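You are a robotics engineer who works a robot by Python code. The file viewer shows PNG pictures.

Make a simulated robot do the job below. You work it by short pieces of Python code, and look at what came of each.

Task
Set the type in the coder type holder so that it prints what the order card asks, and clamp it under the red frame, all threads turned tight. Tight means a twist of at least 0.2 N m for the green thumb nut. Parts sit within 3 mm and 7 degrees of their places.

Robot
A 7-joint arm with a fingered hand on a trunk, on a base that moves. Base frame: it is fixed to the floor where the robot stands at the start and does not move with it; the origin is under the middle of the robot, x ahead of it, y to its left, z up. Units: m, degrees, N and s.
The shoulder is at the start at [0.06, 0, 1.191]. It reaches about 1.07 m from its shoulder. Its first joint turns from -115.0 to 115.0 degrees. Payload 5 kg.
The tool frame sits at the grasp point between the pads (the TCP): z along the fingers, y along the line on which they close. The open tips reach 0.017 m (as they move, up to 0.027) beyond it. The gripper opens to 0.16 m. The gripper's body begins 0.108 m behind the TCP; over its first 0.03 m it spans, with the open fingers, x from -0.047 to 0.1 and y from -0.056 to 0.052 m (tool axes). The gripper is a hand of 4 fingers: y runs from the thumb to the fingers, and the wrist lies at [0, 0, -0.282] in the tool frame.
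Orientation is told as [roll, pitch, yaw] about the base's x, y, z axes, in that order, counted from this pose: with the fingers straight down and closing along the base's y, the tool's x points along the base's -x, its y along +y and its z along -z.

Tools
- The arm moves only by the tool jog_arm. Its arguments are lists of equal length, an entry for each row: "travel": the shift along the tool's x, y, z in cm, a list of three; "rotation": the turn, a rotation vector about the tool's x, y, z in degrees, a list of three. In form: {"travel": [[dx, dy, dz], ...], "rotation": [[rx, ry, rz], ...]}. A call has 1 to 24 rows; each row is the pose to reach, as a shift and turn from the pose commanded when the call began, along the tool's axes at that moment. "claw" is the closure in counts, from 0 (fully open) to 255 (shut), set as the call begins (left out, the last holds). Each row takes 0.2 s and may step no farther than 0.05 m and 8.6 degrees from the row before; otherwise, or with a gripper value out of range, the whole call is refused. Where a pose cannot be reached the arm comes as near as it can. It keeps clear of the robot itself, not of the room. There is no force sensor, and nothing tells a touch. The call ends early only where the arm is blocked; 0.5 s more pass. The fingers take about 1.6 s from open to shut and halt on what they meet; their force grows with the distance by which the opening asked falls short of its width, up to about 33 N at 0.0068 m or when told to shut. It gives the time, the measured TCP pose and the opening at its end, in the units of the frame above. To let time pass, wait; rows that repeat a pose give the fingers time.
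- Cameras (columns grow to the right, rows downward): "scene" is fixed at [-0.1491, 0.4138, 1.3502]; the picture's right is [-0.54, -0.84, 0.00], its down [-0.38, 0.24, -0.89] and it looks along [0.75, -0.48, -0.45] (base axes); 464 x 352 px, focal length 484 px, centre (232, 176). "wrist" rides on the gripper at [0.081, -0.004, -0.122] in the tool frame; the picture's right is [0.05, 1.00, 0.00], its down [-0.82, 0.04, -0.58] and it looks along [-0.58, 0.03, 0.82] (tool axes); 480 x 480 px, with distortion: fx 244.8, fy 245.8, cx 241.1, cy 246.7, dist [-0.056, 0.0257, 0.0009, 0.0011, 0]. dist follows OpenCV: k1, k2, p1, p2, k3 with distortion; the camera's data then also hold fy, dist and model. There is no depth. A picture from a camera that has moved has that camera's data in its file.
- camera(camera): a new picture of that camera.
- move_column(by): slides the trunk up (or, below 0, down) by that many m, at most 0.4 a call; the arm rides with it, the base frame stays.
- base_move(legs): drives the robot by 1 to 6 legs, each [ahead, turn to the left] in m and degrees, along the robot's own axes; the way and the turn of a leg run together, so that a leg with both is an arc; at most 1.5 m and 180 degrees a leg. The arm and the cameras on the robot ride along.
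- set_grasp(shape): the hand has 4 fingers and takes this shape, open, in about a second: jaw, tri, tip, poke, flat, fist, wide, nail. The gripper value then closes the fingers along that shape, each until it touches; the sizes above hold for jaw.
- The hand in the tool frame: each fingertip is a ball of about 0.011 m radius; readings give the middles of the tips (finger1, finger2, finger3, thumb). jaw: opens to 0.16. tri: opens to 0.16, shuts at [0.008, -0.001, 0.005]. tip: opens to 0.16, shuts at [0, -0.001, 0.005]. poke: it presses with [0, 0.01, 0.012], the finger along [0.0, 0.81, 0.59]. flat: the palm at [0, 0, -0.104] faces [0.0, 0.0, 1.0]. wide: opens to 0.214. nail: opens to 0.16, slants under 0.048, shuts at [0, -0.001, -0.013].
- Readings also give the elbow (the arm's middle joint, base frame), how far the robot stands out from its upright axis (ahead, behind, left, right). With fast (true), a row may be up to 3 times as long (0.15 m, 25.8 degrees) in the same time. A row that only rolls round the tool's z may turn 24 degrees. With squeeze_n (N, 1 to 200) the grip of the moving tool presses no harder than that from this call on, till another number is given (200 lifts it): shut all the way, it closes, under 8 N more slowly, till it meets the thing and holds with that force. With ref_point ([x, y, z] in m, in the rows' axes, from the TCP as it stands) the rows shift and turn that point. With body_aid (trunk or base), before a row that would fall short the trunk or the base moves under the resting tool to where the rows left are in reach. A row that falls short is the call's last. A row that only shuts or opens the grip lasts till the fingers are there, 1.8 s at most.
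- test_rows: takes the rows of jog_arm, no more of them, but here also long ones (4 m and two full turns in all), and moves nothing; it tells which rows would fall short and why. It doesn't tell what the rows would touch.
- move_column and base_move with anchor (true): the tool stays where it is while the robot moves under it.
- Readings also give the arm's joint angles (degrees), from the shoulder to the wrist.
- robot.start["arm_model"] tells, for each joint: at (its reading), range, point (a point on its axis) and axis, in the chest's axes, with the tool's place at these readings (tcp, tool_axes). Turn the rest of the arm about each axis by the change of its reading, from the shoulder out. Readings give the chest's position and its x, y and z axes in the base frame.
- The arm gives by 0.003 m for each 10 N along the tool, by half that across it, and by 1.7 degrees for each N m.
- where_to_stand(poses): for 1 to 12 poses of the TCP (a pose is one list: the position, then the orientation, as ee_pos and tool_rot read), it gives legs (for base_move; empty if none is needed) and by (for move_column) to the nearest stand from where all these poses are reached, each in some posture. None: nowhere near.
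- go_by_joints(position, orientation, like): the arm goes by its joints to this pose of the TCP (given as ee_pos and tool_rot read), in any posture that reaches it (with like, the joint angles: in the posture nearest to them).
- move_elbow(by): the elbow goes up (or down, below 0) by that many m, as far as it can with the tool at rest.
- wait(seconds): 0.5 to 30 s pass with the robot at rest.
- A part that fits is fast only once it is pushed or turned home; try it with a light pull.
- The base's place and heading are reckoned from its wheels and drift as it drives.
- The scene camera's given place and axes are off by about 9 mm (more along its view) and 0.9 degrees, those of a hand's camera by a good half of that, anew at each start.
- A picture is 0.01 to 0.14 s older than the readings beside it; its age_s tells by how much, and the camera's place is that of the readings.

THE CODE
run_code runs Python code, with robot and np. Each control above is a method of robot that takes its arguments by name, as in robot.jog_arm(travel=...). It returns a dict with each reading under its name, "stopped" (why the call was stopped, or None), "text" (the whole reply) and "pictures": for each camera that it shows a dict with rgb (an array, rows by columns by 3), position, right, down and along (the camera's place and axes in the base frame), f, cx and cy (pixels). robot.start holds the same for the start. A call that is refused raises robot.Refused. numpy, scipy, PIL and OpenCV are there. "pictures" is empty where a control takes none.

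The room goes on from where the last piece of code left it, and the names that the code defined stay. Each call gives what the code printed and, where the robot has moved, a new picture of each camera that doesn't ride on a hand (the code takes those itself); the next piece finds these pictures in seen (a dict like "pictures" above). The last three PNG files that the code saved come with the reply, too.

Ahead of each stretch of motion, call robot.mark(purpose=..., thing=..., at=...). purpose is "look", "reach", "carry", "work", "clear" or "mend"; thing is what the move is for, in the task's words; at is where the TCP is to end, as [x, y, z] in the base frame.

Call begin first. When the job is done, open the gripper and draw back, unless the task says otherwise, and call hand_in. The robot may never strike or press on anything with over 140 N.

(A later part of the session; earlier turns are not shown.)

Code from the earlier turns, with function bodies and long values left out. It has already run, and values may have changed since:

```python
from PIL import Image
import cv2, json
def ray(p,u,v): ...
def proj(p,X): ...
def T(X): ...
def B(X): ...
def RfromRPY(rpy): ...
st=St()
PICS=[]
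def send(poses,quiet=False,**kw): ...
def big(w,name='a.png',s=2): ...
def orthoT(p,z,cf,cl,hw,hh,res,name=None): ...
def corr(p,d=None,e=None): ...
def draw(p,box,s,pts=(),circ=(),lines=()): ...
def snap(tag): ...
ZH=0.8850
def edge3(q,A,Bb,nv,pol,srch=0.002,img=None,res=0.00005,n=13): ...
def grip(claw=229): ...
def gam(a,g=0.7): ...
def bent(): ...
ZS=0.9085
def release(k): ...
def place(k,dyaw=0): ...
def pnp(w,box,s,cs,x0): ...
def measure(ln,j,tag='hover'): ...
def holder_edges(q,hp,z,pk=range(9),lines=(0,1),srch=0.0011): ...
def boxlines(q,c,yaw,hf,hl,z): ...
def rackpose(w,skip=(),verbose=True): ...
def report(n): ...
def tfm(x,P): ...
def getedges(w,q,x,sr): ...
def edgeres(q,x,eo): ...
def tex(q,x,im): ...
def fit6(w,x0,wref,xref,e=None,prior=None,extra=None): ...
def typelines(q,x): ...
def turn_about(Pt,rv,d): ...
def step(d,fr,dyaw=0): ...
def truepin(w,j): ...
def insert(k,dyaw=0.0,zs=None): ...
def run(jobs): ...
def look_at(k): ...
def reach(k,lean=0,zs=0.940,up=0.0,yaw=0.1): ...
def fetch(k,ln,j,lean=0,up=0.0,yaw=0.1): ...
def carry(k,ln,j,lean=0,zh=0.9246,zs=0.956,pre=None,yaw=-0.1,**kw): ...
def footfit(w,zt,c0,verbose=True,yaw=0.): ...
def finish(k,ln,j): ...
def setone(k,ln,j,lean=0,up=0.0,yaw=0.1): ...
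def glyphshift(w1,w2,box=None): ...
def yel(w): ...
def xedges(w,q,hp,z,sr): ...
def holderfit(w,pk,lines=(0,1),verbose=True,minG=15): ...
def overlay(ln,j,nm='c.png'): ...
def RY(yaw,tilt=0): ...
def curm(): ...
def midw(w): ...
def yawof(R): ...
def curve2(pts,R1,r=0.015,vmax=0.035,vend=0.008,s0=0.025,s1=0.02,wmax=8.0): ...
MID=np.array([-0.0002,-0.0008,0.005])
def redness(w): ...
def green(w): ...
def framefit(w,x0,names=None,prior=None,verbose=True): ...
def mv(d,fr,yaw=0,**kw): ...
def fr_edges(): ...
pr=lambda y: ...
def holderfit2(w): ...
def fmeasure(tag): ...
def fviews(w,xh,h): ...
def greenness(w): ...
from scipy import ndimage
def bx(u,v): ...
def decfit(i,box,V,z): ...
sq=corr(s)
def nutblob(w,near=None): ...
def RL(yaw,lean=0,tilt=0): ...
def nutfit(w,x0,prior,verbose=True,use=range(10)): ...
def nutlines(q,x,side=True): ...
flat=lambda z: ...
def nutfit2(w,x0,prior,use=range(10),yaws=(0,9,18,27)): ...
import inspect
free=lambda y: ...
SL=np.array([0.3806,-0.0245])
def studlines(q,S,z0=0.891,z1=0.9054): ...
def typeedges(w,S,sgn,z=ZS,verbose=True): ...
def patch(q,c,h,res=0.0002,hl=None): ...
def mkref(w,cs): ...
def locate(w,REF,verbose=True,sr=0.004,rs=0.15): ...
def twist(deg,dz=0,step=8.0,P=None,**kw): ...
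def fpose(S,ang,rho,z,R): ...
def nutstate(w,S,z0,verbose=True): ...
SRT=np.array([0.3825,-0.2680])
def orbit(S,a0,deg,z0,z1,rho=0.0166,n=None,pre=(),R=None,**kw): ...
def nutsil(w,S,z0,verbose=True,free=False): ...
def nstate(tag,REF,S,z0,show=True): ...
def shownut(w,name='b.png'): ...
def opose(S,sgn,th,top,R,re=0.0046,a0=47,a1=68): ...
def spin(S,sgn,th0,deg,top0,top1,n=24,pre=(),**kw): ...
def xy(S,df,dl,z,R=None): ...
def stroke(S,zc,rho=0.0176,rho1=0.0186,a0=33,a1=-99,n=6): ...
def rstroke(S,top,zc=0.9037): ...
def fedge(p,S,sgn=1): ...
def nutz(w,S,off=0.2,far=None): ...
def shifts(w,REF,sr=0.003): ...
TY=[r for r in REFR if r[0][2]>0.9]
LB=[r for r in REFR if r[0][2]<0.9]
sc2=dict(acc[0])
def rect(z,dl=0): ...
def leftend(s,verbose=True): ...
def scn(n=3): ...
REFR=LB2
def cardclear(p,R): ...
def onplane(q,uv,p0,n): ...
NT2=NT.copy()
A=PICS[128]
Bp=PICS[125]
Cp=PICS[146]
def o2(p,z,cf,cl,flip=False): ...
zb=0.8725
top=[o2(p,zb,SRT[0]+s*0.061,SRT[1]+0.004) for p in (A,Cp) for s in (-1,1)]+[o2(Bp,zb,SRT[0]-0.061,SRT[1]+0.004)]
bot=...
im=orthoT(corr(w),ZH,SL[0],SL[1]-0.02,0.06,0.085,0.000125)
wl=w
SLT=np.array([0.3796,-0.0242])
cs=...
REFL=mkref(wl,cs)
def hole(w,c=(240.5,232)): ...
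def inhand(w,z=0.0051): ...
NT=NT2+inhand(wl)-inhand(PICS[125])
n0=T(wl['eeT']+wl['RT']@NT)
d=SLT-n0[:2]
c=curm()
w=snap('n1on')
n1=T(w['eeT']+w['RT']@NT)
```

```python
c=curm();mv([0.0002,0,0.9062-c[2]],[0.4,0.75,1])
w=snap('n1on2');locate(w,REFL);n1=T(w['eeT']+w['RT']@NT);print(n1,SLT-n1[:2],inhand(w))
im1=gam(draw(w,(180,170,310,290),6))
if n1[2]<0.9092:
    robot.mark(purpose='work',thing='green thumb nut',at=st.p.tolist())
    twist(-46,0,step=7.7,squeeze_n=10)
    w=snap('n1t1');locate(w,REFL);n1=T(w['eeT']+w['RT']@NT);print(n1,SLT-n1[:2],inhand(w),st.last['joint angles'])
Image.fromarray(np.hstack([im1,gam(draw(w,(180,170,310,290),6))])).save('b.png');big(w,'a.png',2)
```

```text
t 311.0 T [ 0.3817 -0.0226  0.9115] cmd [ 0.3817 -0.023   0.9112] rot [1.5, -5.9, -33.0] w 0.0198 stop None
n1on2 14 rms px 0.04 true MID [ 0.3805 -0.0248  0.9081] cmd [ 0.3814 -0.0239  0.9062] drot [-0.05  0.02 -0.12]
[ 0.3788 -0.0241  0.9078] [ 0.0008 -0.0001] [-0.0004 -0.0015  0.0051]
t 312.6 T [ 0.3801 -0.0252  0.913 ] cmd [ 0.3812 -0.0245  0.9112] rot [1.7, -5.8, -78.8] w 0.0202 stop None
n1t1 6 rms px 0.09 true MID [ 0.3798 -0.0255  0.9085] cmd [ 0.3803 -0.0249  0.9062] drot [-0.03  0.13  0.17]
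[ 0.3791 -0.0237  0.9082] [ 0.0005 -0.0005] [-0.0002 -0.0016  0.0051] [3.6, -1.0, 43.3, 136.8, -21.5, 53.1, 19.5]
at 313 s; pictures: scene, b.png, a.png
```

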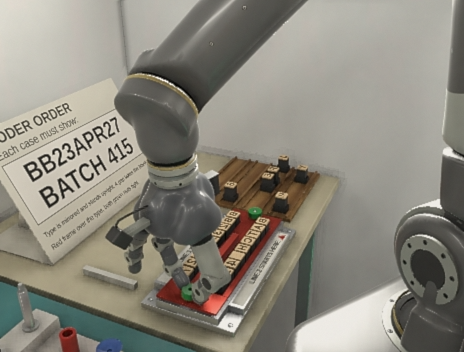

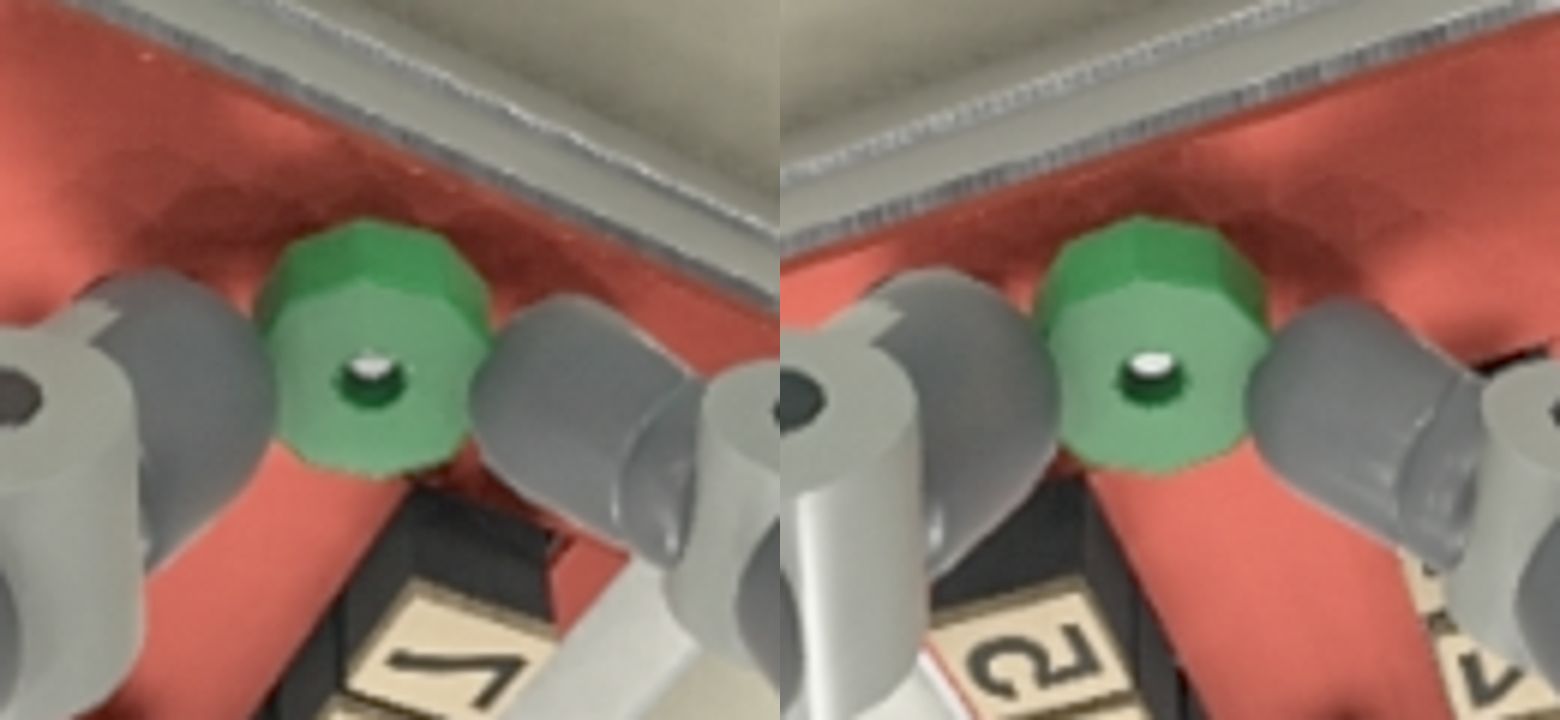

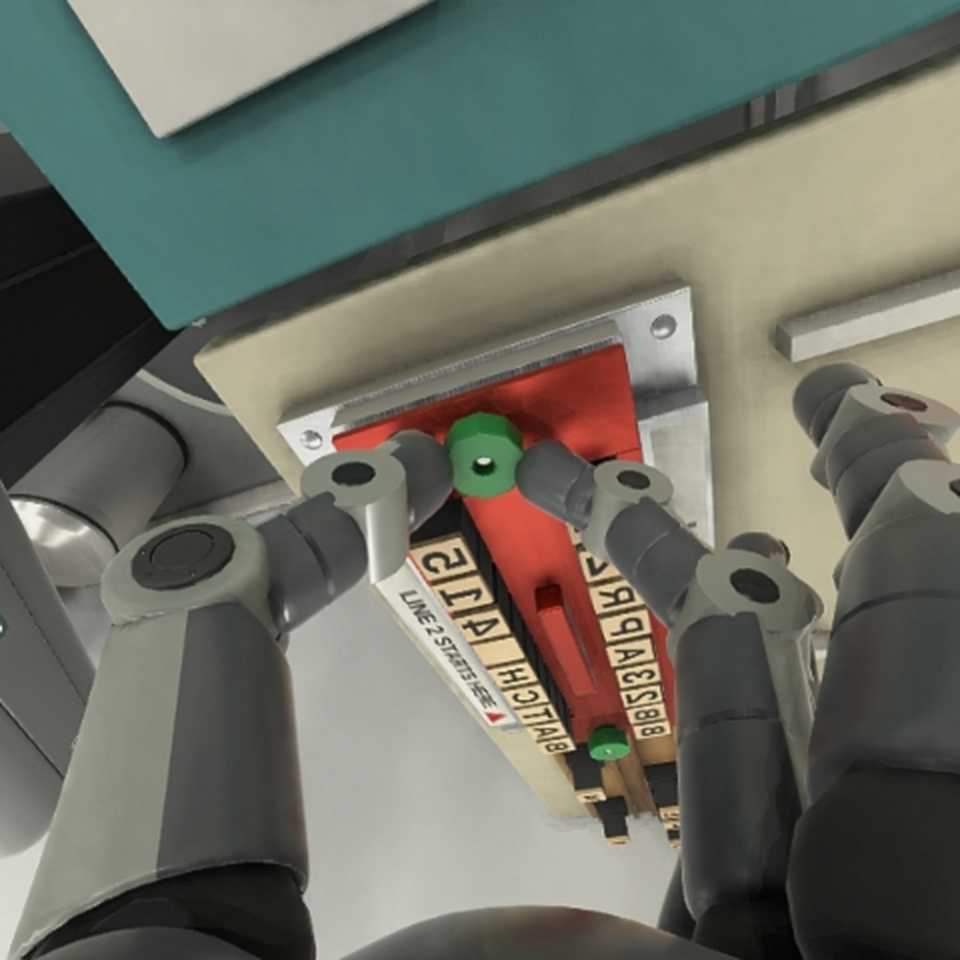

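```python
# thumb's lowest point from a stored scene picture
p=PICS[156];th=p['eeT']+p['RT']@p['tips'][3];q=corr(sc2);print('thumb centre',proj(q,th),'mm/px',np.linalg.norm(th-q['position'])/q['f']*1000)
b=np.radians(np.arange(0,361,15));circ=[proj(q,th+r_*(np.outer(np.cos(b),q['right'])+np.outer(np.sin(b),q['down']))) for r_ in (0.011,)]
Image.fromarray(gam(draw(sc2,(280,185,330,235),14,lines=circ))).save('a.png')
SCL=T(st.p+st.R@NT)[:2].copy();print(SCL)
Pt=T(st.p+st.R@NT)
P=[(st.p,st.R)]+[turn_about(Pt,[0,0,a],[0,0,z]) for a,z in ((5,0.001),(12,0.002),(18,0.0023))]
r=send(P,claw=200);print(r['fingertips'])
w=snap('n1rel');locate(w,REFL);x=nutsil(w,np.array([0.379,-0.0239]),0.908,free=True)
shownut(w)
```

```text
thumb centre [[297.9189 214.4959]] mm/px 1.8169473982904534
[ 0.3797 -0.0232]
t 314.7 T [ 0.38   -0.0246  0.9128] cmd [ 0.3816 -0.024   0.9135] rot [1.4, -6.3, -60.7] w 0.0344 stop None
[[0.0302, 0.1223, -0.0127], [-0.0004, 0.0272, 0.0073], [-0.0299, 0.1248, -0.0149], [0.0002, -0.0307, 0.0032]]
n1rel 11 rms px 0.09 true MID [ 0.3799 -0.0263  0.9084] cmd [ 0.3808 -0.0247  0.9085] drot [-0.02  0.22  0.06]
n1rel 120 nut [ 0.3796 -0.024   0.9084] ang 5.0 off 0.32 costs [(70, 5), (70, 5), (70, 5), (70, 5)]
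at 315 s; pictures: scene, a.png, b.png
```

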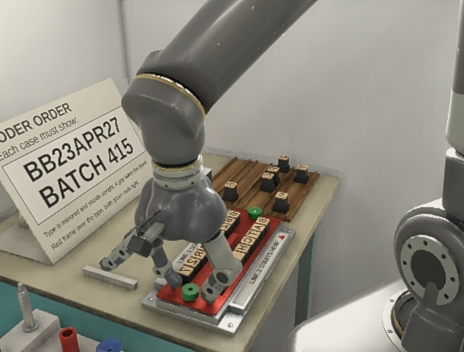

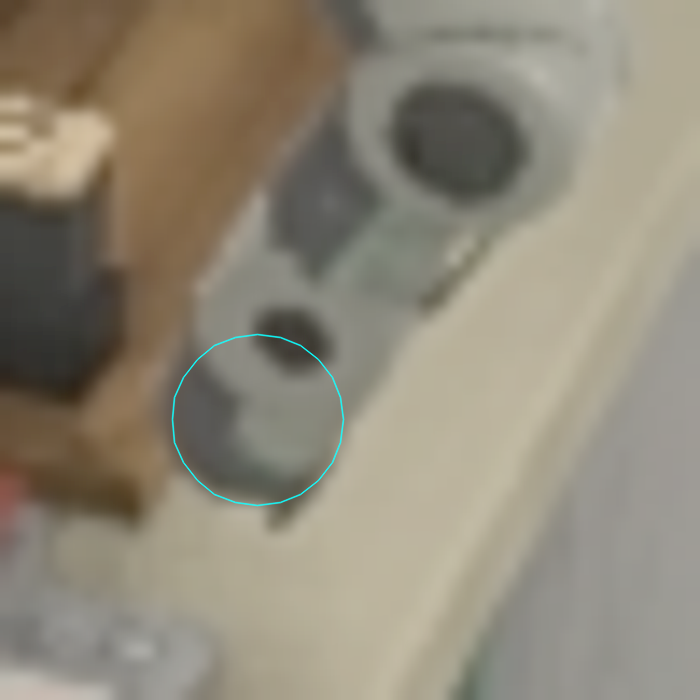

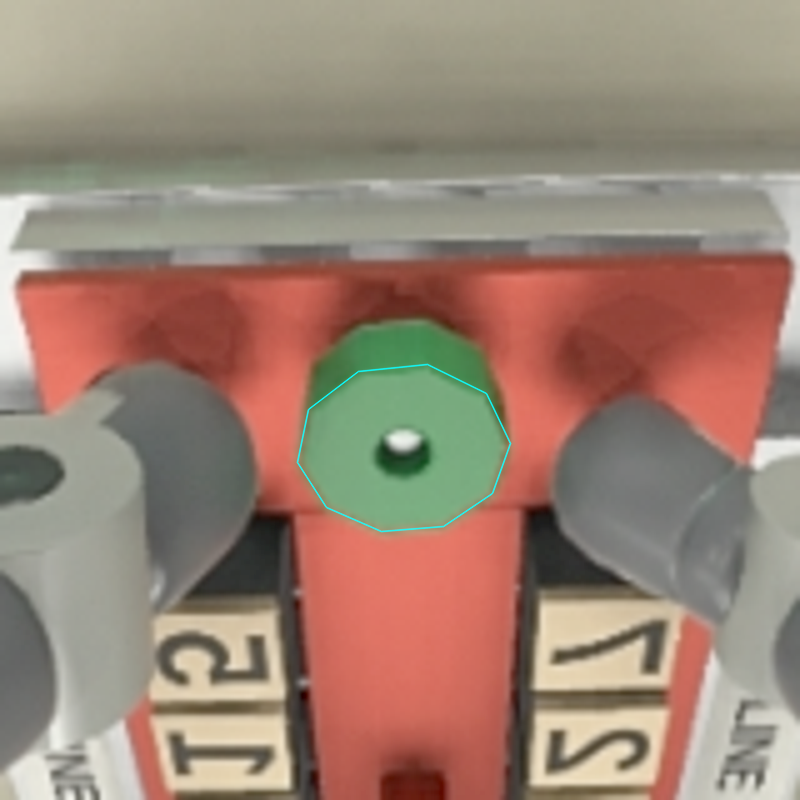

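```python
SLT=np.array([0.3796,-0.0240]);SCL=np.array([0.3801,-0.0229])
Rc=RL(-4,6,1.5);FT=np.array([0.0,-0.0428,0.004])
# more reference patches from this view
wr_=PICS[-1]
REFL2=REFL+mkref(wr_,[([SLT[0]-0.0278,SLT[1]-0.0348-0.0219*k,ZS],0.008) for k in range(3)]+[([SLT[0]+0.066,SLT[1]+0.012,0.8733],0.008),([SLT[0]-0.0625,SLT[1]-0.1,ZH],0.008)])
def nstate(tag,REF,S,z0,show=True,k=3):
    w=snap(tag); locate(w,REF,False);x=nutsil(w,S,z0,False)
    ft=T(w['eeT']+w['RT']@w['tips'][k]);fc=T(st.p+st.R@FT);d=ft[:2]-S
    hm=T(w['eeT']+w['RT']@FT)
    if show: print(tag,'nut z %.5f ang %.1f'%(x[2],x[3]),'| tip rho %.4f ang %.1f above %.4f'%(np.hypot(*d),np.degrees(np.arctan2(d[1],d[0]))%360,ft[2]-x[2]),'| hand give mm',((hm-fc)*1000).round(1),'tip',w['tips'][k])
    return w,x
zc=0.9098
r=send([xy(SCL,-0.0365,-0.001,zc),xy(SCL,-0.029,-0.006,zc),xy(SCL,-0.0235,-0.010,zc)],claw=160,squeeze_n=14);print(r['fingertips'])
w,x=nstate('n1r0',REFL2,SLT,0.908)
shownut(w)
```

```text
t 315.6 T [ 0.3993 -0.0353  0.9132] cmd [ 0.3992 -0.0355  0.9149] rot [1.3, -6.0, -60.8] w 0.0585 stop None
[[0.0302, 0.1223, -0.0127], [0.0007, 0.0405, 0.0068], [-0.0299, 0.1248, -0.0149], [0.0003, -0.0419, 0.0043]]
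n1r0 nut z 0.90857 ang 5.2 | tip rho 0.0250 ang 202.0 above 0.0012 | hand give mm [-1.1 -0.7  0.3] tip [ 0.0003 -0.0419  0.0043]
at 316 s; pictures: scene, b.png
```

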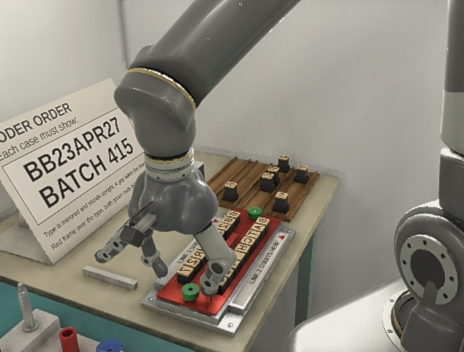

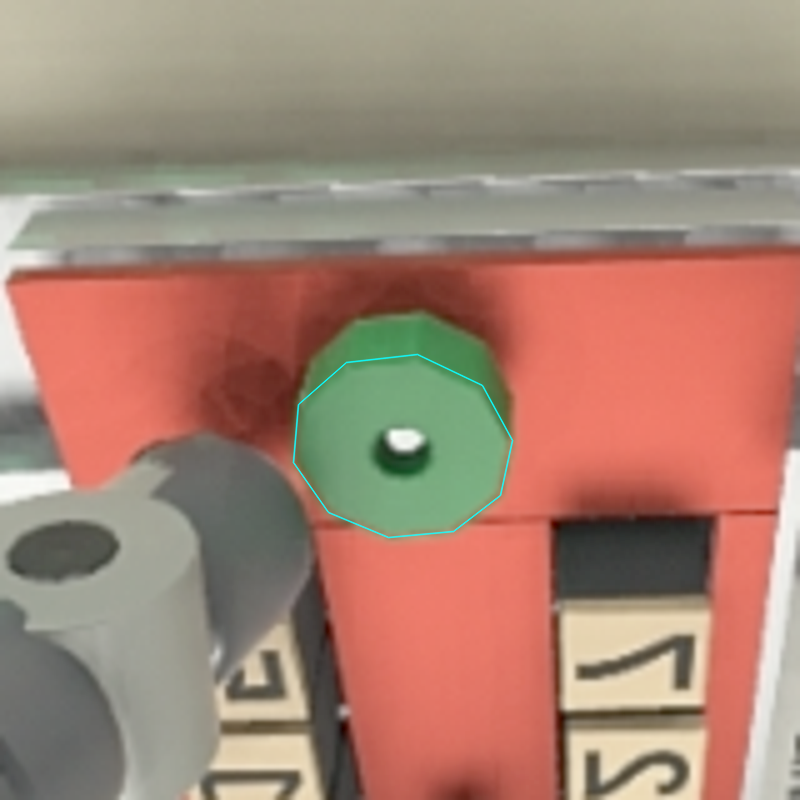

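```python
SCL=np.array([0.3804,-0.0230]);FT=np.array([0.0,-0.0424,0.0042])
rho=0.0186;ang=211
send([fpose(SCL,ang-1,0.0215,zc,Rc),fpose(SCL,ang,rho,zc,Rc)],quiet=True)
w,x=nstate('n1r1',REFL2,SLT,0.908)
for k in range(4):
    send([fpose(SCL,ang-15.5,rho,zc,Rc),fpose(SCL,ang-31,rho,zc,Rc)],quiet=True);ang-=31
    w,x=nstate('n1r%d'%(k+2),REFL2,SLT,0.908)
shownut(w)
```

```text
n1r1 nut z 0.90861 ang 5.2 | tip rho 0.0214 ang 210.5 above 0.0021 | hand give mm [-2.5 -1.9  0.2] tip [-0.0005 -0.0432  0.0035]
n1r2 nut z 0.90854 ang 27.3 | tip rho 0.0213 ang 185.4 above 0.0021 | hand give mm [-2.5 -2.6  0.1] tip [-0.0005 -0.0432  0.0035]
n1r3 nut z 0.90834 ang 27.9 | tip rho 0.0210 ang 156.3 above 0.0021 | hand give mm [-3.2 -1.8 -0.1] tip [-0.0005 -0.0432  0.0035]
n1r4 nut z 0.90817 ang 32.8 | tip rho 0.0210 ang 122.2 above 0.0038 | hand give mm [-2.7  0.1  1.2] tip [ 0.0001 -0.043   0.0032]
n1r5 nut z 0.90836 ang 29.8 | tip rho 0.0209 ang 83.8 above 0.0034 | hand give mm [-2.1  1.5  1.6] tip [-0.0002 -0.0398  0.0038]
at 320 s; pictures: scene, b.png
```

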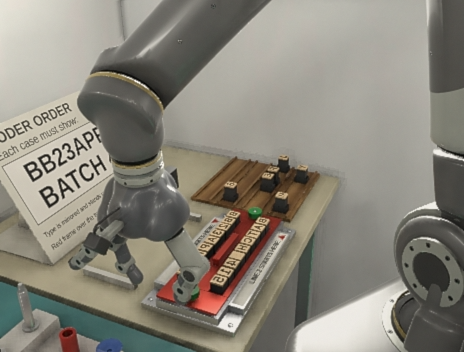

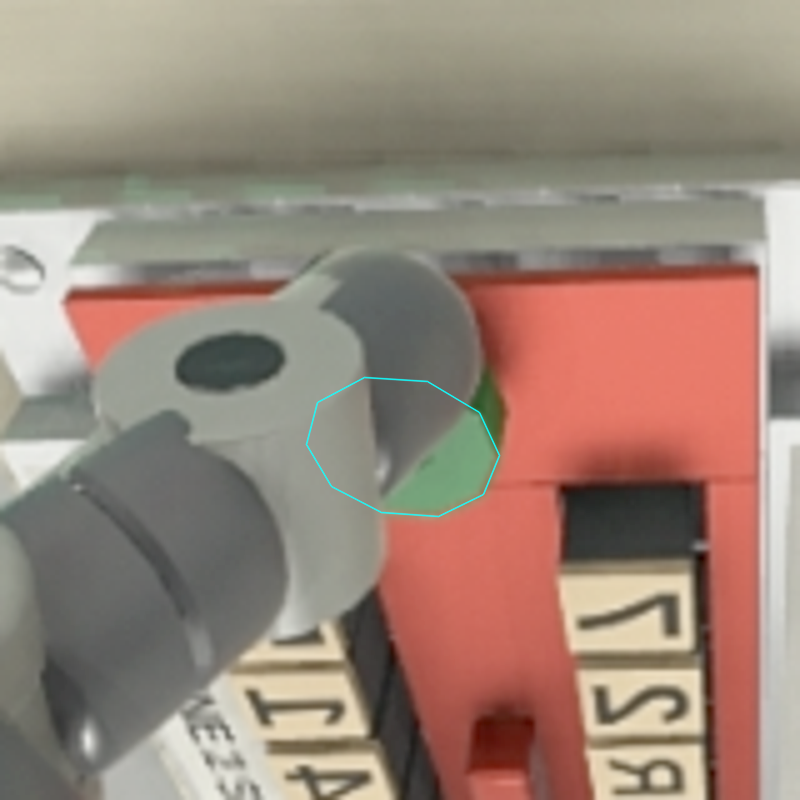

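```python
def tarc(S,zc,rho=0.0184,rho1=0.0188,a0=212,a1=87,n=6):
    return [fpose(S,a0,rho+0.0007,zc,Rc)]+[fpose(S,a0+(a1-a0)*(i+1)/n,rho+(rho1-rho)*((i+1)/n)**2,zc,Rc) for i in range(n)]
def tback(S,zc): return [fpose(S,91,0.027,zc,Rc),fpose(S,128,0.029,zc,Rc),fpose(S,166,0.029,zc,Rc),xy(S,-0.0258,-0.0108,zc)]
def fheight(w):
    """frame's height at its left end from its width in the picture"""
    q=corr(w);im=redness(w);e=[];l0=SLT[1]+0.002
    for d in (-1,1):
        s,g=edge3(q,[0.3802+d*0.0476,l0-0.006,0.892],[0.3802+d*0.0476,l0+0.008,0.892],[d,0,0],-1,0.004,im);e.append(0.0476+s)
    H=T(q['position'])[2]-0.892;zf=0.892+H*(1-0.09525/sum(e))
    s,g=edge3(q,[0.395,-0.0085,0.892],[0.42,-0.0085,0.892],[0,1,0],-1,0.004,im)
    return round(float(zf),4),round(float(-0.0085+s)*1000,2)
SCL=np.array([0.3806,-0.0229])
print([fheight(p) for p in PICS if p['tag'] in('n1rel','n1r0')])
top=0.9082;zc=0.9095
r=send(tback(SCL,zc)+tarc(SCL,zc)+tback(SCL,zc),quiet=True)
w,x=nstate('n1k',REFL2,SLT,top);top=x[2];print('   frame',fheight(w))
for k in range(2):
    zc=top+0.0014
    r=send((tarc(SCL,zc)+tback(SCL,zc))*2,quiet=True)
    w,x=nstate('n1k',REFL2,SLT,top);d=top-x[2];top=x[2];print('   frame',fheight(w),'sank',round(d*1000,2))
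    if r['stopped'] or d<0.0004: break
shownut(w)
```

```text
[(0.8939, -6.9), (0.8939, -8.65)]
n1k nut z 0.90809 ang 21.3 | tip rho 0.0261 ang 207.7 above 0.0022 | hand give mm [ 0.4 -2.2  0.1] tip [-0.0002 -0.0411  0.0036]
   frame (0.8939, -7.45)
n1k nut z 0.90740 ang 23.4 | tip rho 0.0265 ang 204.4 above 0.0030 | hand give mm [-0.6 -1.   0.2] tip [-0.0002 -0.0411  0.0036]
   frame (0.8939, -8.5) sank 0.68
n1k nut z 0.90700 ang 0.4 | tip rho 0.0263 ang 203.8 above 0.0033 | hand give mm [-0.6 -0.7  0.9] tip [-0.0002 -0.0411  0.0036]
   frame (0.8935, -8.25) sank 0.4
at 333 s; pictures: scene, b.png
```

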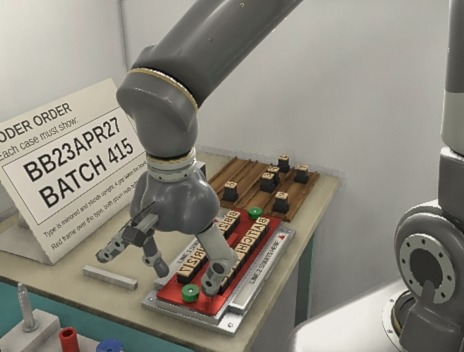

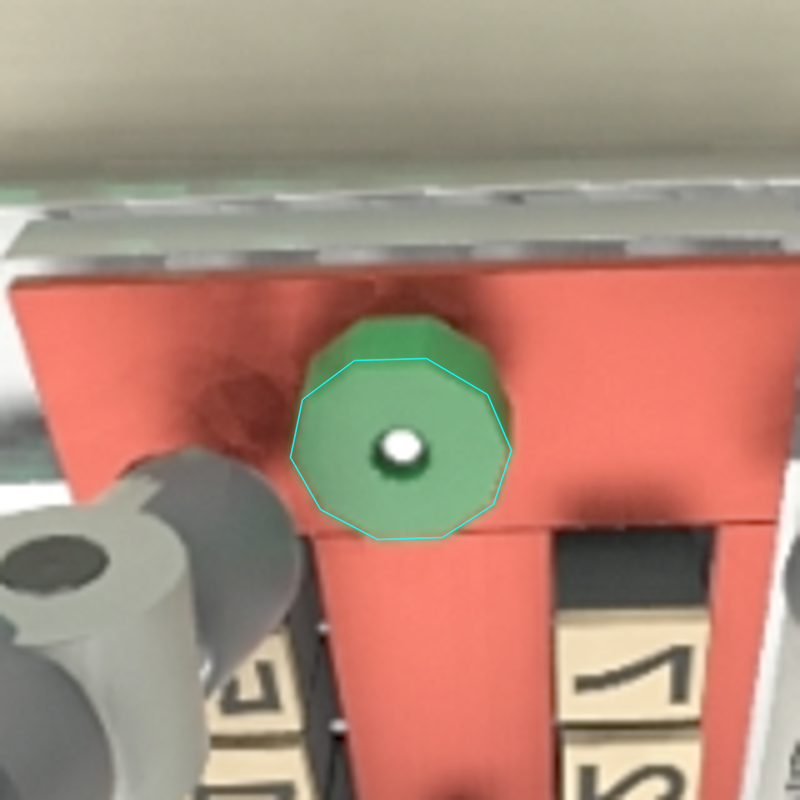

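```python
for k in range(2):
    zc=top+0.0003
    r=send((tarc(SCL,zc,0.0179,0.0184)+tback(SCL,zc))*2,quiet=True,squeeze_n=22)
    w,x=nstate('n1k',REFL2,SLT,top);d=top-x[2];top=x[2];print('   frame',fheight(w),'sank',round(d*1000,2))
    if r['stopped'] or d<0.00035: break
shownut(w)
```

```text
n1k nut z 0.90683 ang 23.8 | tip rho 0.0281 ang 202.2 above 0.0010 | hand give mm [-1.  -1.   1.2] tip [ 0.0001 -0.0426  0.0049]
   frame (0.8934, -8.25) sank 0.17
at 338 s; pictures: scene, b.png
```

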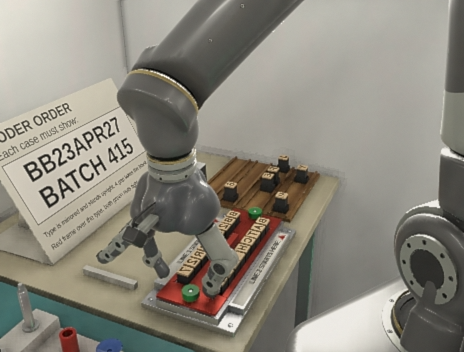

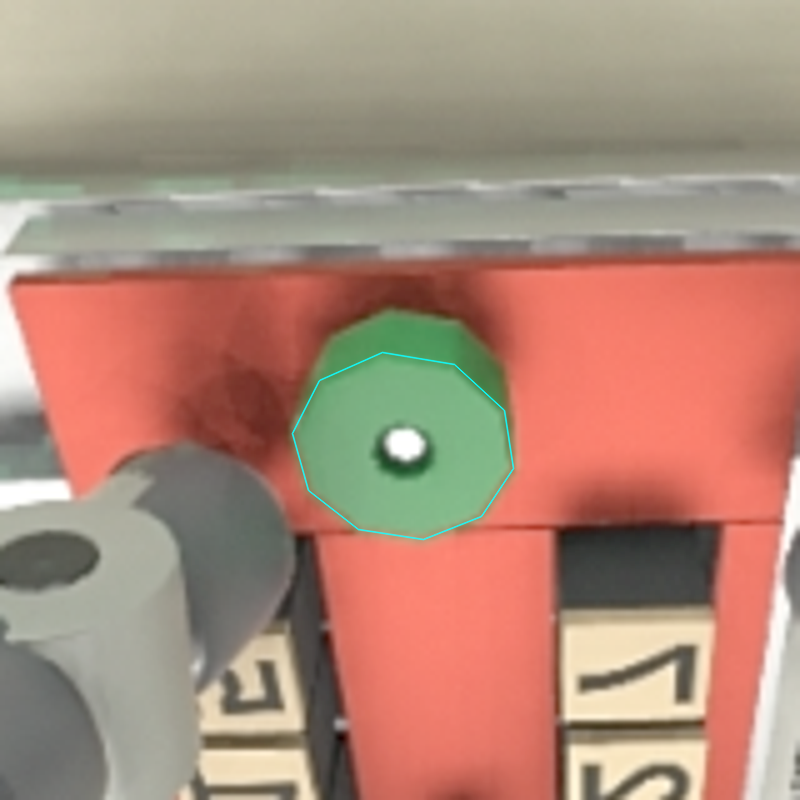

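```python
robot.mark(purpose='mend',thing='green thumb nut',at=st.p.tolist())
zc=0.9076
def trev(S,zc,rho=0.0181):
    return [fpose(S,170,0.029,zc,Rc),fpose(S,135,0.029,zc,Rc),fpose(S,103,0.026,zc,Rc),fpose(S,102,0.0198,zc,Rc)]+[fpose(S,a,r_,zc,Rc) for a,r_ in zip(np.linspace(116,212,7),np.linspace(0.0189,rho,7))]+[fpose(S,212,rho+0.0005,zc,Rc),xy(S,-0.0258,-0.0108,zc)]
r=send(trev(SCL,zc),quiet=True)
w,x=nstate('n1b',REFL2,SLT,top);d=top-x[2];top=x[2];print('   frame',fheight(w),'sank',round(d*1000,2))
shownut(w)
```

```text
n1b nut z 0.90688 ang 13.0 | tip rho 0.0248 ang 207.5 above 0.0020 | hand give mm [-1.1 -1.1  0.5] tip [-0.0004 -0.0385  0.0036]
   frame (0.8933, -8.05) sank -0.05
at 341 s; pictures: scene, b.png
```

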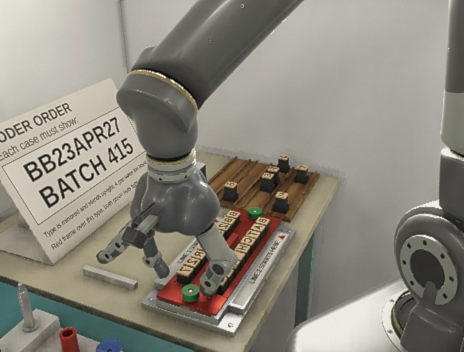

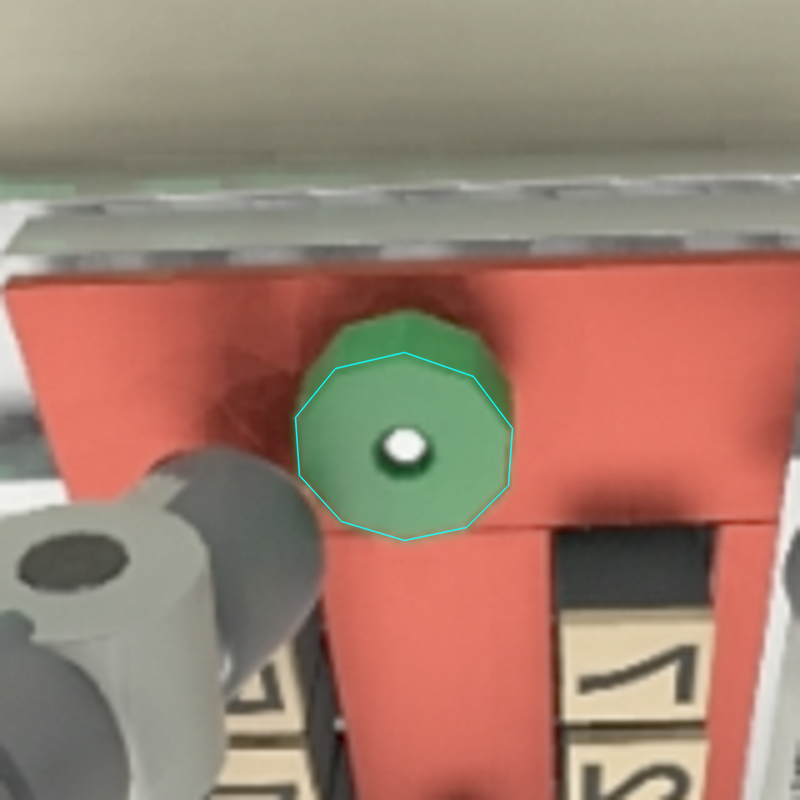

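```python
NP=np.array([0.0002,-0.0018,0.005])   # middle of the closed pinch in the tool frame
def ppose(S,z,yaw,lean=0,tilt=0):
    R=RL(yaw,lean,tilt);return (B([S[0],S[1],z])-R@NP,R)
def prow(S,z,y0,y1,step=11.5):
    n=int(np.ceil(abs(y1-y0)/step));return [ppose(S,z,y0+(y1-y0)*(i+1)/n) for i in range(n)]
def pstate(tag,REF,S,z0,show=True):
    w=snap(tag);locate(w,REF,False);x=nutsil(w,S,z0,False);m=T(w['eeT']+w['RT']@NP);mc=T(st.p+st.R@NP)
    yw=yawof(w['RT']);w['yw']=yw
    if show: print(tag,'nut z %.5f ang %.1f'%(x[2],x[3]),'| pinch-nut mm',((m-np.r_[S,x[2]])*1000).round(1),'give',((m-mc)*1000).round(1),'yaw %.1f (cmd %.1f)'%(yw,yawof(st.R)),'width',w['width'])
    return w,x
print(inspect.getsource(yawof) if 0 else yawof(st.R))
zp=0.9077;SPL=np.array([0.3802,-0.0231])
c=T(st.p+st.R@NP)
P=[ppose(c[:2]+(SPL-c[:2])*a,c[2]+(zp-c[2])*a,-4-3*a,6-3*a,1.5-0.75*a) for a in (0.35,0.75,1)]
send(P,quiet=True)
send([ppose(SPL,zp,-12,1.5,0.4),ppose(SPL,zp,-18),ppose(SPL,zp,-22)],quiet=True,claw=202)
w,x=pstate('n1p',REFL2,SLT,top);print(st.last['fingertips'])
shownut(w)
```

```text
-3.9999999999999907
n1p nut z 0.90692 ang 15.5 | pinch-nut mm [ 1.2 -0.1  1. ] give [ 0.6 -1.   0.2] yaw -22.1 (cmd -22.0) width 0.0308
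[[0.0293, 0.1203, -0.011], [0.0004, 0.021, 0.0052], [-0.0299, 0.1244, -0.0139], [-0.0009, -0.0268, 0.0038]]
at 343 s; pictures: scene, b.png
```

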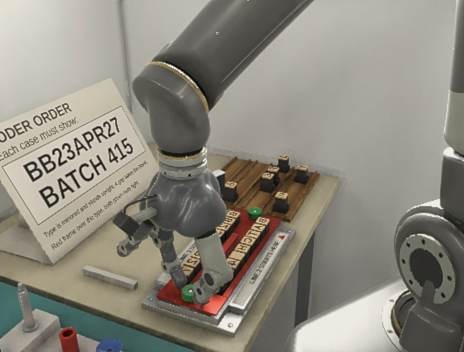

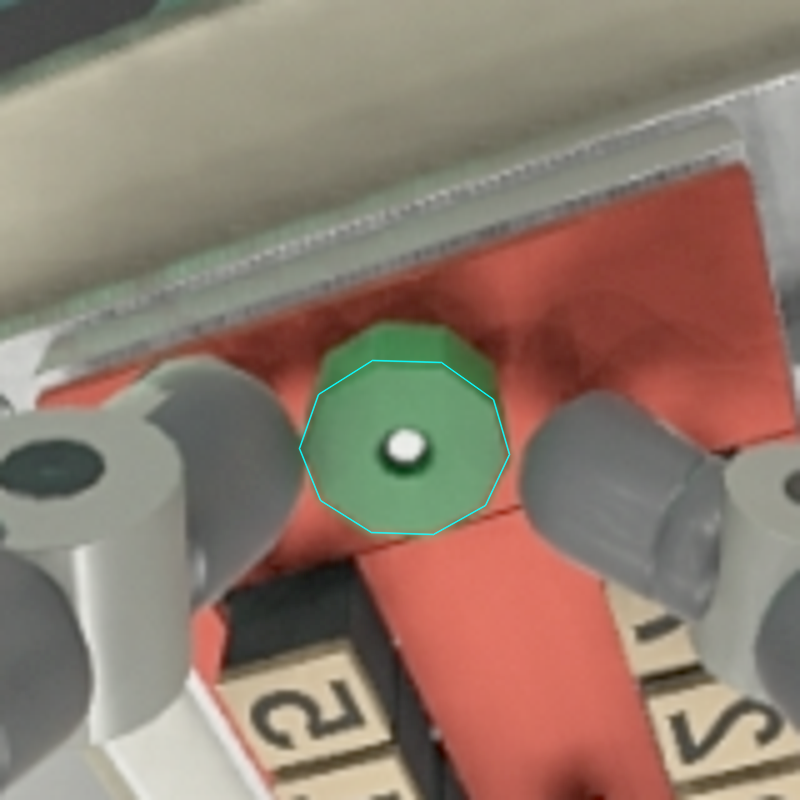

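```python
SPL=np.array([0.3796,-0.0230])
r=send([ppose(SPL,zp,-22)]+prow(SPL,zp,-22,22),quiet=True,claw=255,squeeze_n=25)
w,x=pstate('n1p',REFL2,SLT,top);print(st.last['fingertips'],fheight(w))
shownut(w)
```

```text
n1p nut z 0.90690 ang 7.8 | pinch-nut mm [1.4 0.4 5. ] give [ 1.4 -0.6  4.2] yaw 22.2 (cmd 22.0) width 0.0165
[[0.0298, 0.1059, 0.0002], [0.0003, 0.0126, 0.0037], [-0.0299, 0.1058, -0.001], [-0.0002, -0.0139, 0.0017]] (0.8876, -7.6)
at 345 s; pictures: scene, b.png
```

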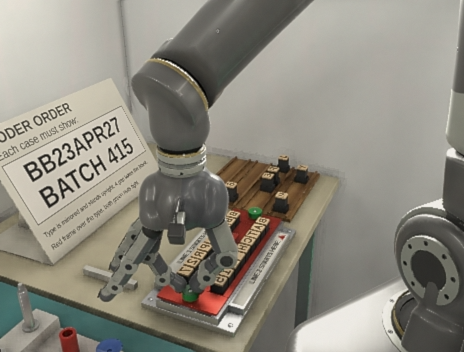

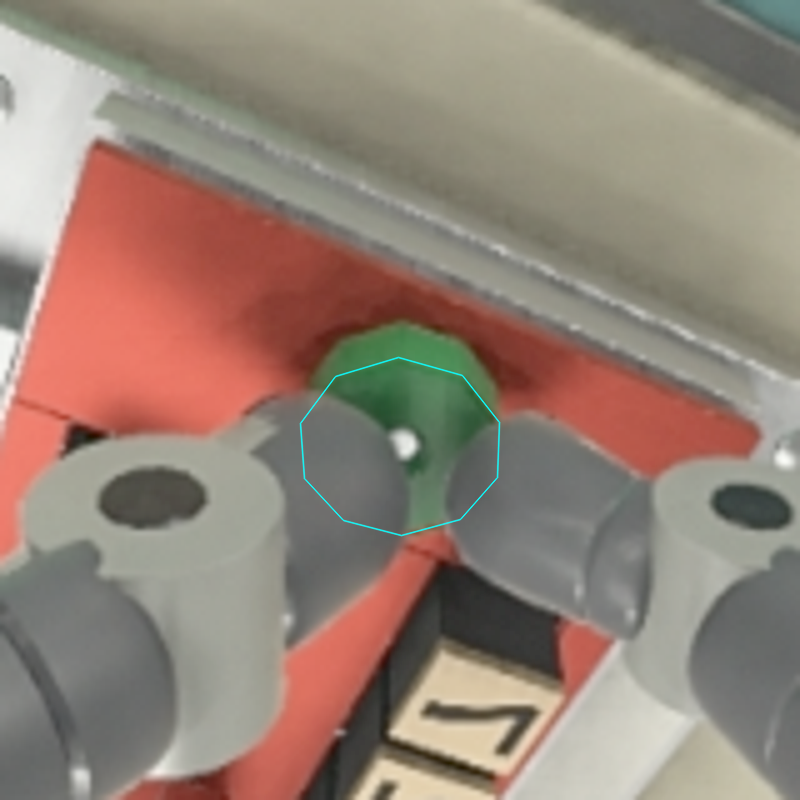

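```python
zp=0.9050
r=send([ppose(SPL,0.9077,22),ppose(SPL,0.907,11),ppose(SPL,0.906,0),ppose(SPL,zp+0.0003,-11),ppose(SPL,zp,-20)],quiet=True,claw=194)
w,x=pstate('n1p',REFL2,SLT,top);print(st.last['fingertips'],fheight(w))
r=send([ppose(SPL,zp,-20)]+prow(SPL,zp,-20,20,10),quiet=True,claw=255,squeeze_n=16)
w,x=pstate('n1p',REFL2,SLT,top);print(st.last['fingertips'])
shownut(w)
```

```text
n1p nut z 0.90729 ang 6.3 | pinch-nut mm [-0.9  0.2 -2.4] give [-0.9 -0.8 -0.1] yaw -20.0 (cmd -20.0) width 0.0373
[[0.0303, 0.125, -0.015], [-0.0003, 0.0298, 0.0069], [-0.0301, 0.126, -0.0147], [0.0004, -0.0317, 0.005]] (0.8952, -7.4)
n1p nut z 0.90707 ang 7.4 | pinch-nut mm [-0.8 -0.7 -2.5] give [-0.8 -1.7 -0.4] yaw 20.3 (cmd 20.0) width 0.0187
[[0.0299, 0.0985, 0.0029], [-0.0003, 0.0187, 0.0061], [-0.0305, 0.1034, 0.0013], [0.0, -0.0228, 0.0035]]
at 350 s; pictures: scene, b.png
```

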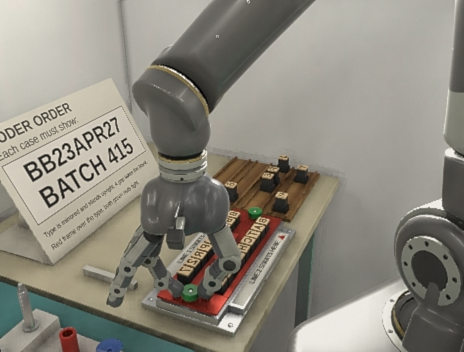

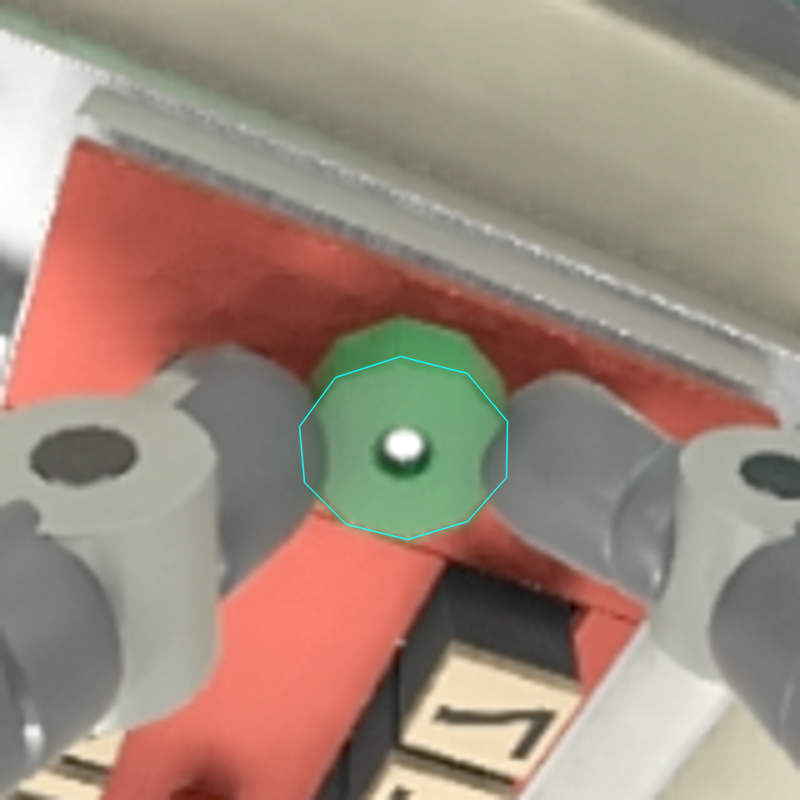

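```python
SPL=np.array([0.3803,-0.0227])
for k in range(3):
    send([ppose(SPL,zp,20)]+prow(SPL,zp,20,-21,14),quiet=True,claw=196)
    w,x=pstate('n1p',REFL2,SLT,top)
    zp+=0.0001
    send([ppose(SPL,zp,-21)]+prow(SPL,zp,-21,20,10.5),quiet=True,claw=255,squeeze_n=16)
    w,x=pstate('n1p',REFL2,SLT,top)
shownut(w);print(st.last['clock'])
```

```text
n1p nut z 0.90740 ang 7.3 | pinch-nut mm [ 0.2  0.7 -2.8] give [-0.5 -0.6 -0.4] yaw -21.2 (cmd -21.0) width 0.0383
n1p nut z 0.90729 ang 9.0 | pinch-nut mm [-0.3  0.7 -2.8] give [-1.  -0.6 -0.7] yaw 19.8 (cmd 20.0) width 0.0222
n1p nut z 0.90734 ang 8.2 | pinch-nut mm [ 0.6  1.  -1.9] give [-0.1 -0.3  0.3] yaw -21.2 (cmd -21.0) width 0.0375
n1p nut z 0.90745 ang 14.7 | pinch-nut mm [-0.3  0.4 -1.2] give [-1.  -0.9  1. ] yaw 19.9 (cmd 20.0) width 0.0212
n1p nut z 0.90752 ang 14.9 | pinch-nut mm [ 0.6  1.4 -1.5] give [-0.1  0.1  0.8] yaw -21.0 (cmd -21.0) width 0.0376
n1p nut z 0.90746 ang 23.1 | pinch-nut mm [-0.3  0.2 -1.7] give [-1.  -1.1  0.4] yaw 20.0 (cmd 20.0) width 0.0211
363.4
at 363 s; pictures: scene, b.png
```

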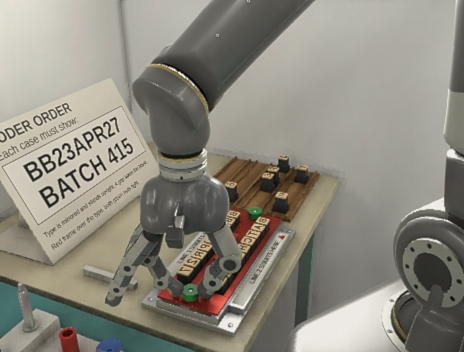

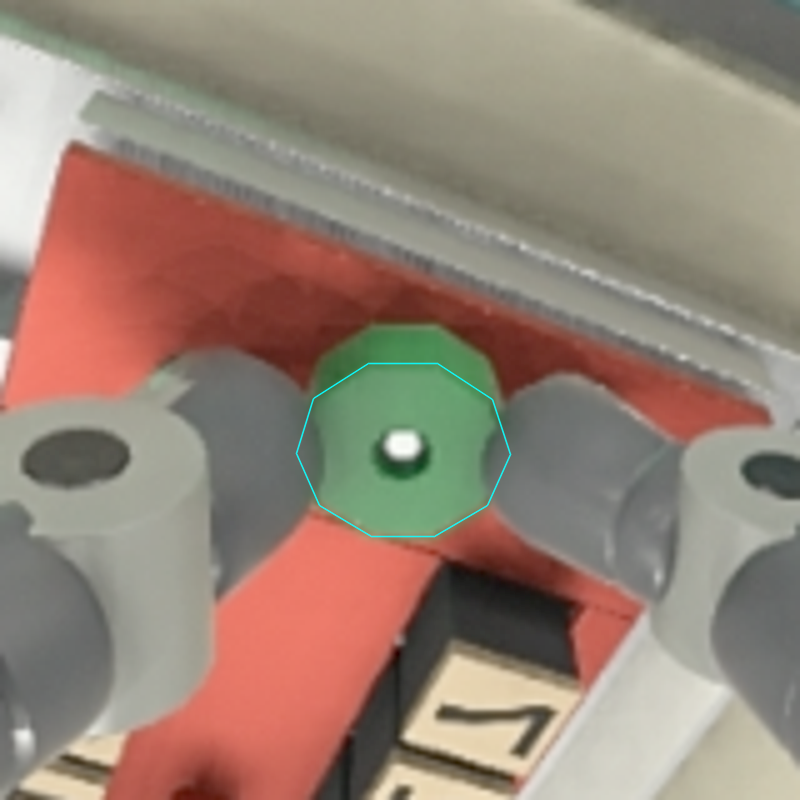

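```python
SPR=np.array([0.3821,-0.2668]);SRT=np.array([0.3823,-0.2678])
def hop(S,z,yaw,zt=0.942):
    R1=RL(yaw,0,0);off=T(R1@(NP-MID));c=curm();tg=np.r_[S,z]-off
    return curve2([c,np.r_[c[:2],zt],np.r_[tg[:2],zt],tg],R1,r=0.018,vmax=0.04,vend=0.006,s0=0.03,s1=0.035)
P=[(st.p,st.R)]+hop(SPR,0.9022,-10)
robot.mark(purpose='mend',thing='green thumb nut',at=P[-1][0].tolist())
print([T(p+R@MID).round(3).tolist() for p,R in P])
r=send(P,claw=196)
w,x=pstate('n2p',REFR,SRT,0.904);print(st.last['fingertips'])
s=scn();print(leftend(s))
shownut(w);box=(140,265,245,335);Image.fromarray(np.hstack([gam(draw(s,box,8)),gam(draw(sq,box,8))])).save('a.png')
```

```text
[[0.381, -0.023, 0.905], [0.381, -0.023, 0.913], [0.381, -0.023, 0.925], [0.381, -0.032, 0.94], [0.382, -0.061, 0.942], [0.382, -0.101, 0.942], [0.382, -0.141, 0.942], [0.382, -0.181, 0.942], [0.383, -0.221, 0.942], [0.383, -0.258, 0.941], [0.383, -0.267, 0.923], [0.383, -0.267, 0.911], [0.383, -0.267, 0.902]]
t 367.3 T [ 0.3845 -0.2668  0.9068] cmd [ 0.3838 -0.2673  0.9072] rot [-0.1, 0.3, -66.7] w 0.0368 stop None
n2p nut z 0.90439 ang 18.6 | pinch-nut mm [ 1.2  1.1 -2.3] give [ 1.4  0.1 -0.1] yaw -9.9 (cmd -10.0) width 0.0368
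[[0.0293, 0.122, -0.0129], [0.0001, 0.0293, 0.007], [-0.0307, 0.1226, -0.014], [0.0, -0.0308, 0.0038]]
([1.1, -0.3, -0.1, -0.5], 0.05, -0.8)
at 367 s; pictures: scene, b.png, a.png
```

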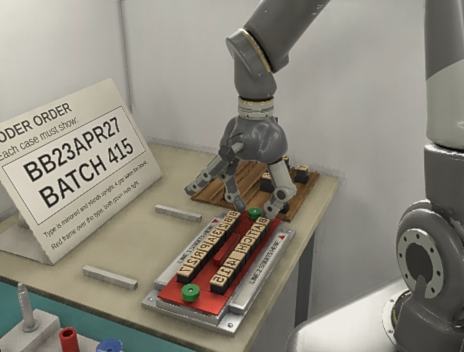

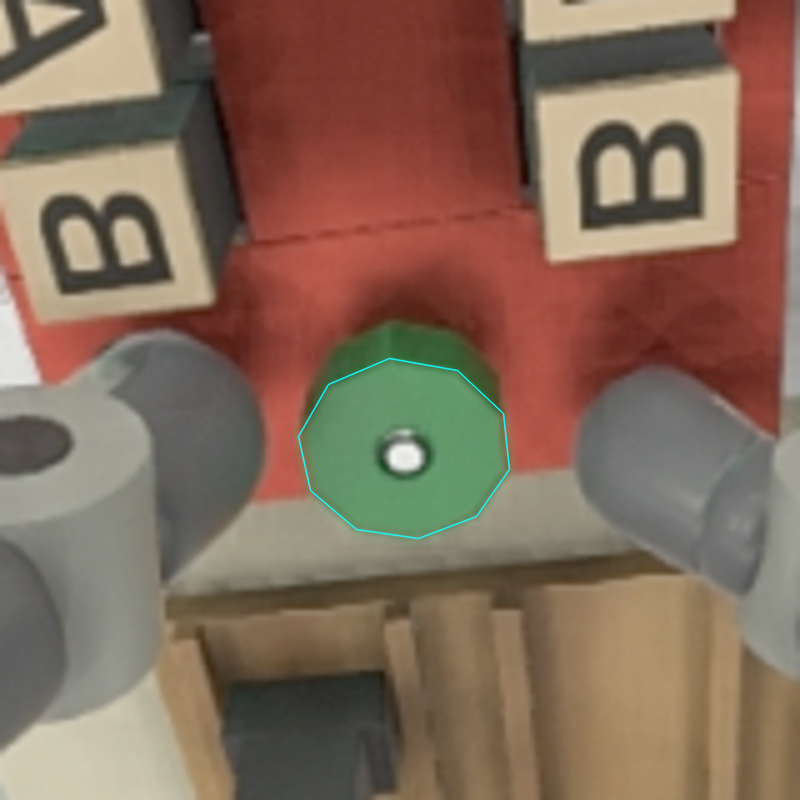

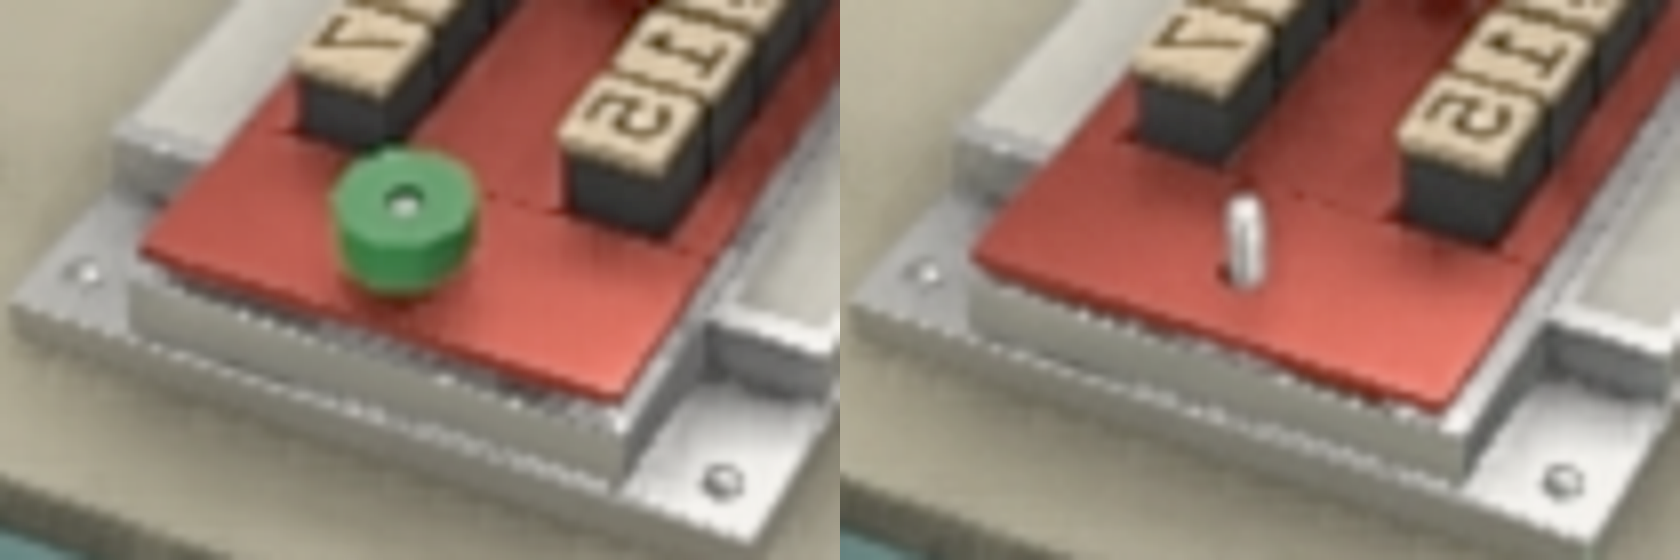

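```python
def rise(s):
    q=corr(s);im=redness(s);out=[]
    for f in (0.3802-0.0278,0.3802+0.0278):
        a,g=edge3(q,[f-0.006,-0.0485,0.892],[f+0.006,-0.0485,0.892],[0,0,1],-1,0.007,im,res=0.0001);out.append(float(a)*1000)
    return np.array(out)
r0=rise(sq);print([(n,(rise(globals()[n])-r0).round(1)) for n in ('sc1','sc2','s')])
SPR=np.array([0.3814,-0.2673]);zr=0.9022
for k in range(4):
    if k: send([ppose(SPR,zr,18)]+prow(SPR,zr,18,-10,14),quiet=True,claw=198)
    send([ppose(SPR,zr,-10)]+prow(SPR,zr,-10,18,9.5),quiet=True,claw=255,squeeze_n=16)
    w,x=pstate('n2p',REFR,SRT,0.904);s=scn();h=rise(s)-r0;print('   left end up mm',h.round(1),'types',shifts(w,TY)[:,1].round(2))
    if h.mean()<0.4 or T(w['eeT']+w['RT']@NP)[2]>0.9045: break
shownut(w);Image.fromarray(np.hstack([gam(draw(s,box,8)),gam(draw(sq,box,8))])).save('a.png')
```

```text
[('sc1', array([5.7, 5.4])), ('sc2', array([8.7, 8.1])), ('s', array([6.2, 7.4]))]
n2p nut z 0.90452 ang 6.2 | pinch-nut mm [-0.4  0.5 -2.4] give [ 0.5 -0.  -0.1] yaw 18.1 (cmd 18.0) width 0.0198
   left end up mm [6.4 7.4] types [-0.22 -0.13 -0.04 -0.07 -0.2  -0.07 -0.04]
n2p nut z 0.90461 ang 30.0 | pinch-nut mm [-0.6 -0.8 -2.8] give [ 0.3 -1.3 -0.4] yaw 18.3 (cmd 18.0) width 0.0225
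   left end up mm [6.3 7.2] types [-0.25 -0.11 -0.   -0.12 -0.17 -0.03 -0.03]
n2p nut z 0.90462 ang 19.2 | pinch-nut mm [-1.  -0.8 -3.1] give [-0.1 -1.3 -0.7] yaw 18.2 (cmd 18.0) width 0.0219
   left end up mm [5.7 6.7] types [-0.11 -0.11 -0.03 -0.06 -0.18 -0.03 -0.04]
n2p nut z 0.90461 ang 19.5 | pinch-nut mm [-1.  -0.1 -2.9] give [-0.1 -0.6 -0.5] yaw 18.3 (cmd 18.0) width 0.023
   left end up mm [5.6 6.7] types [-0.12 -0.14 -0.03 -0.05 -0.21 -0.05 -0.04]
at 381 s; pictures: scene, b.png, a.png
```

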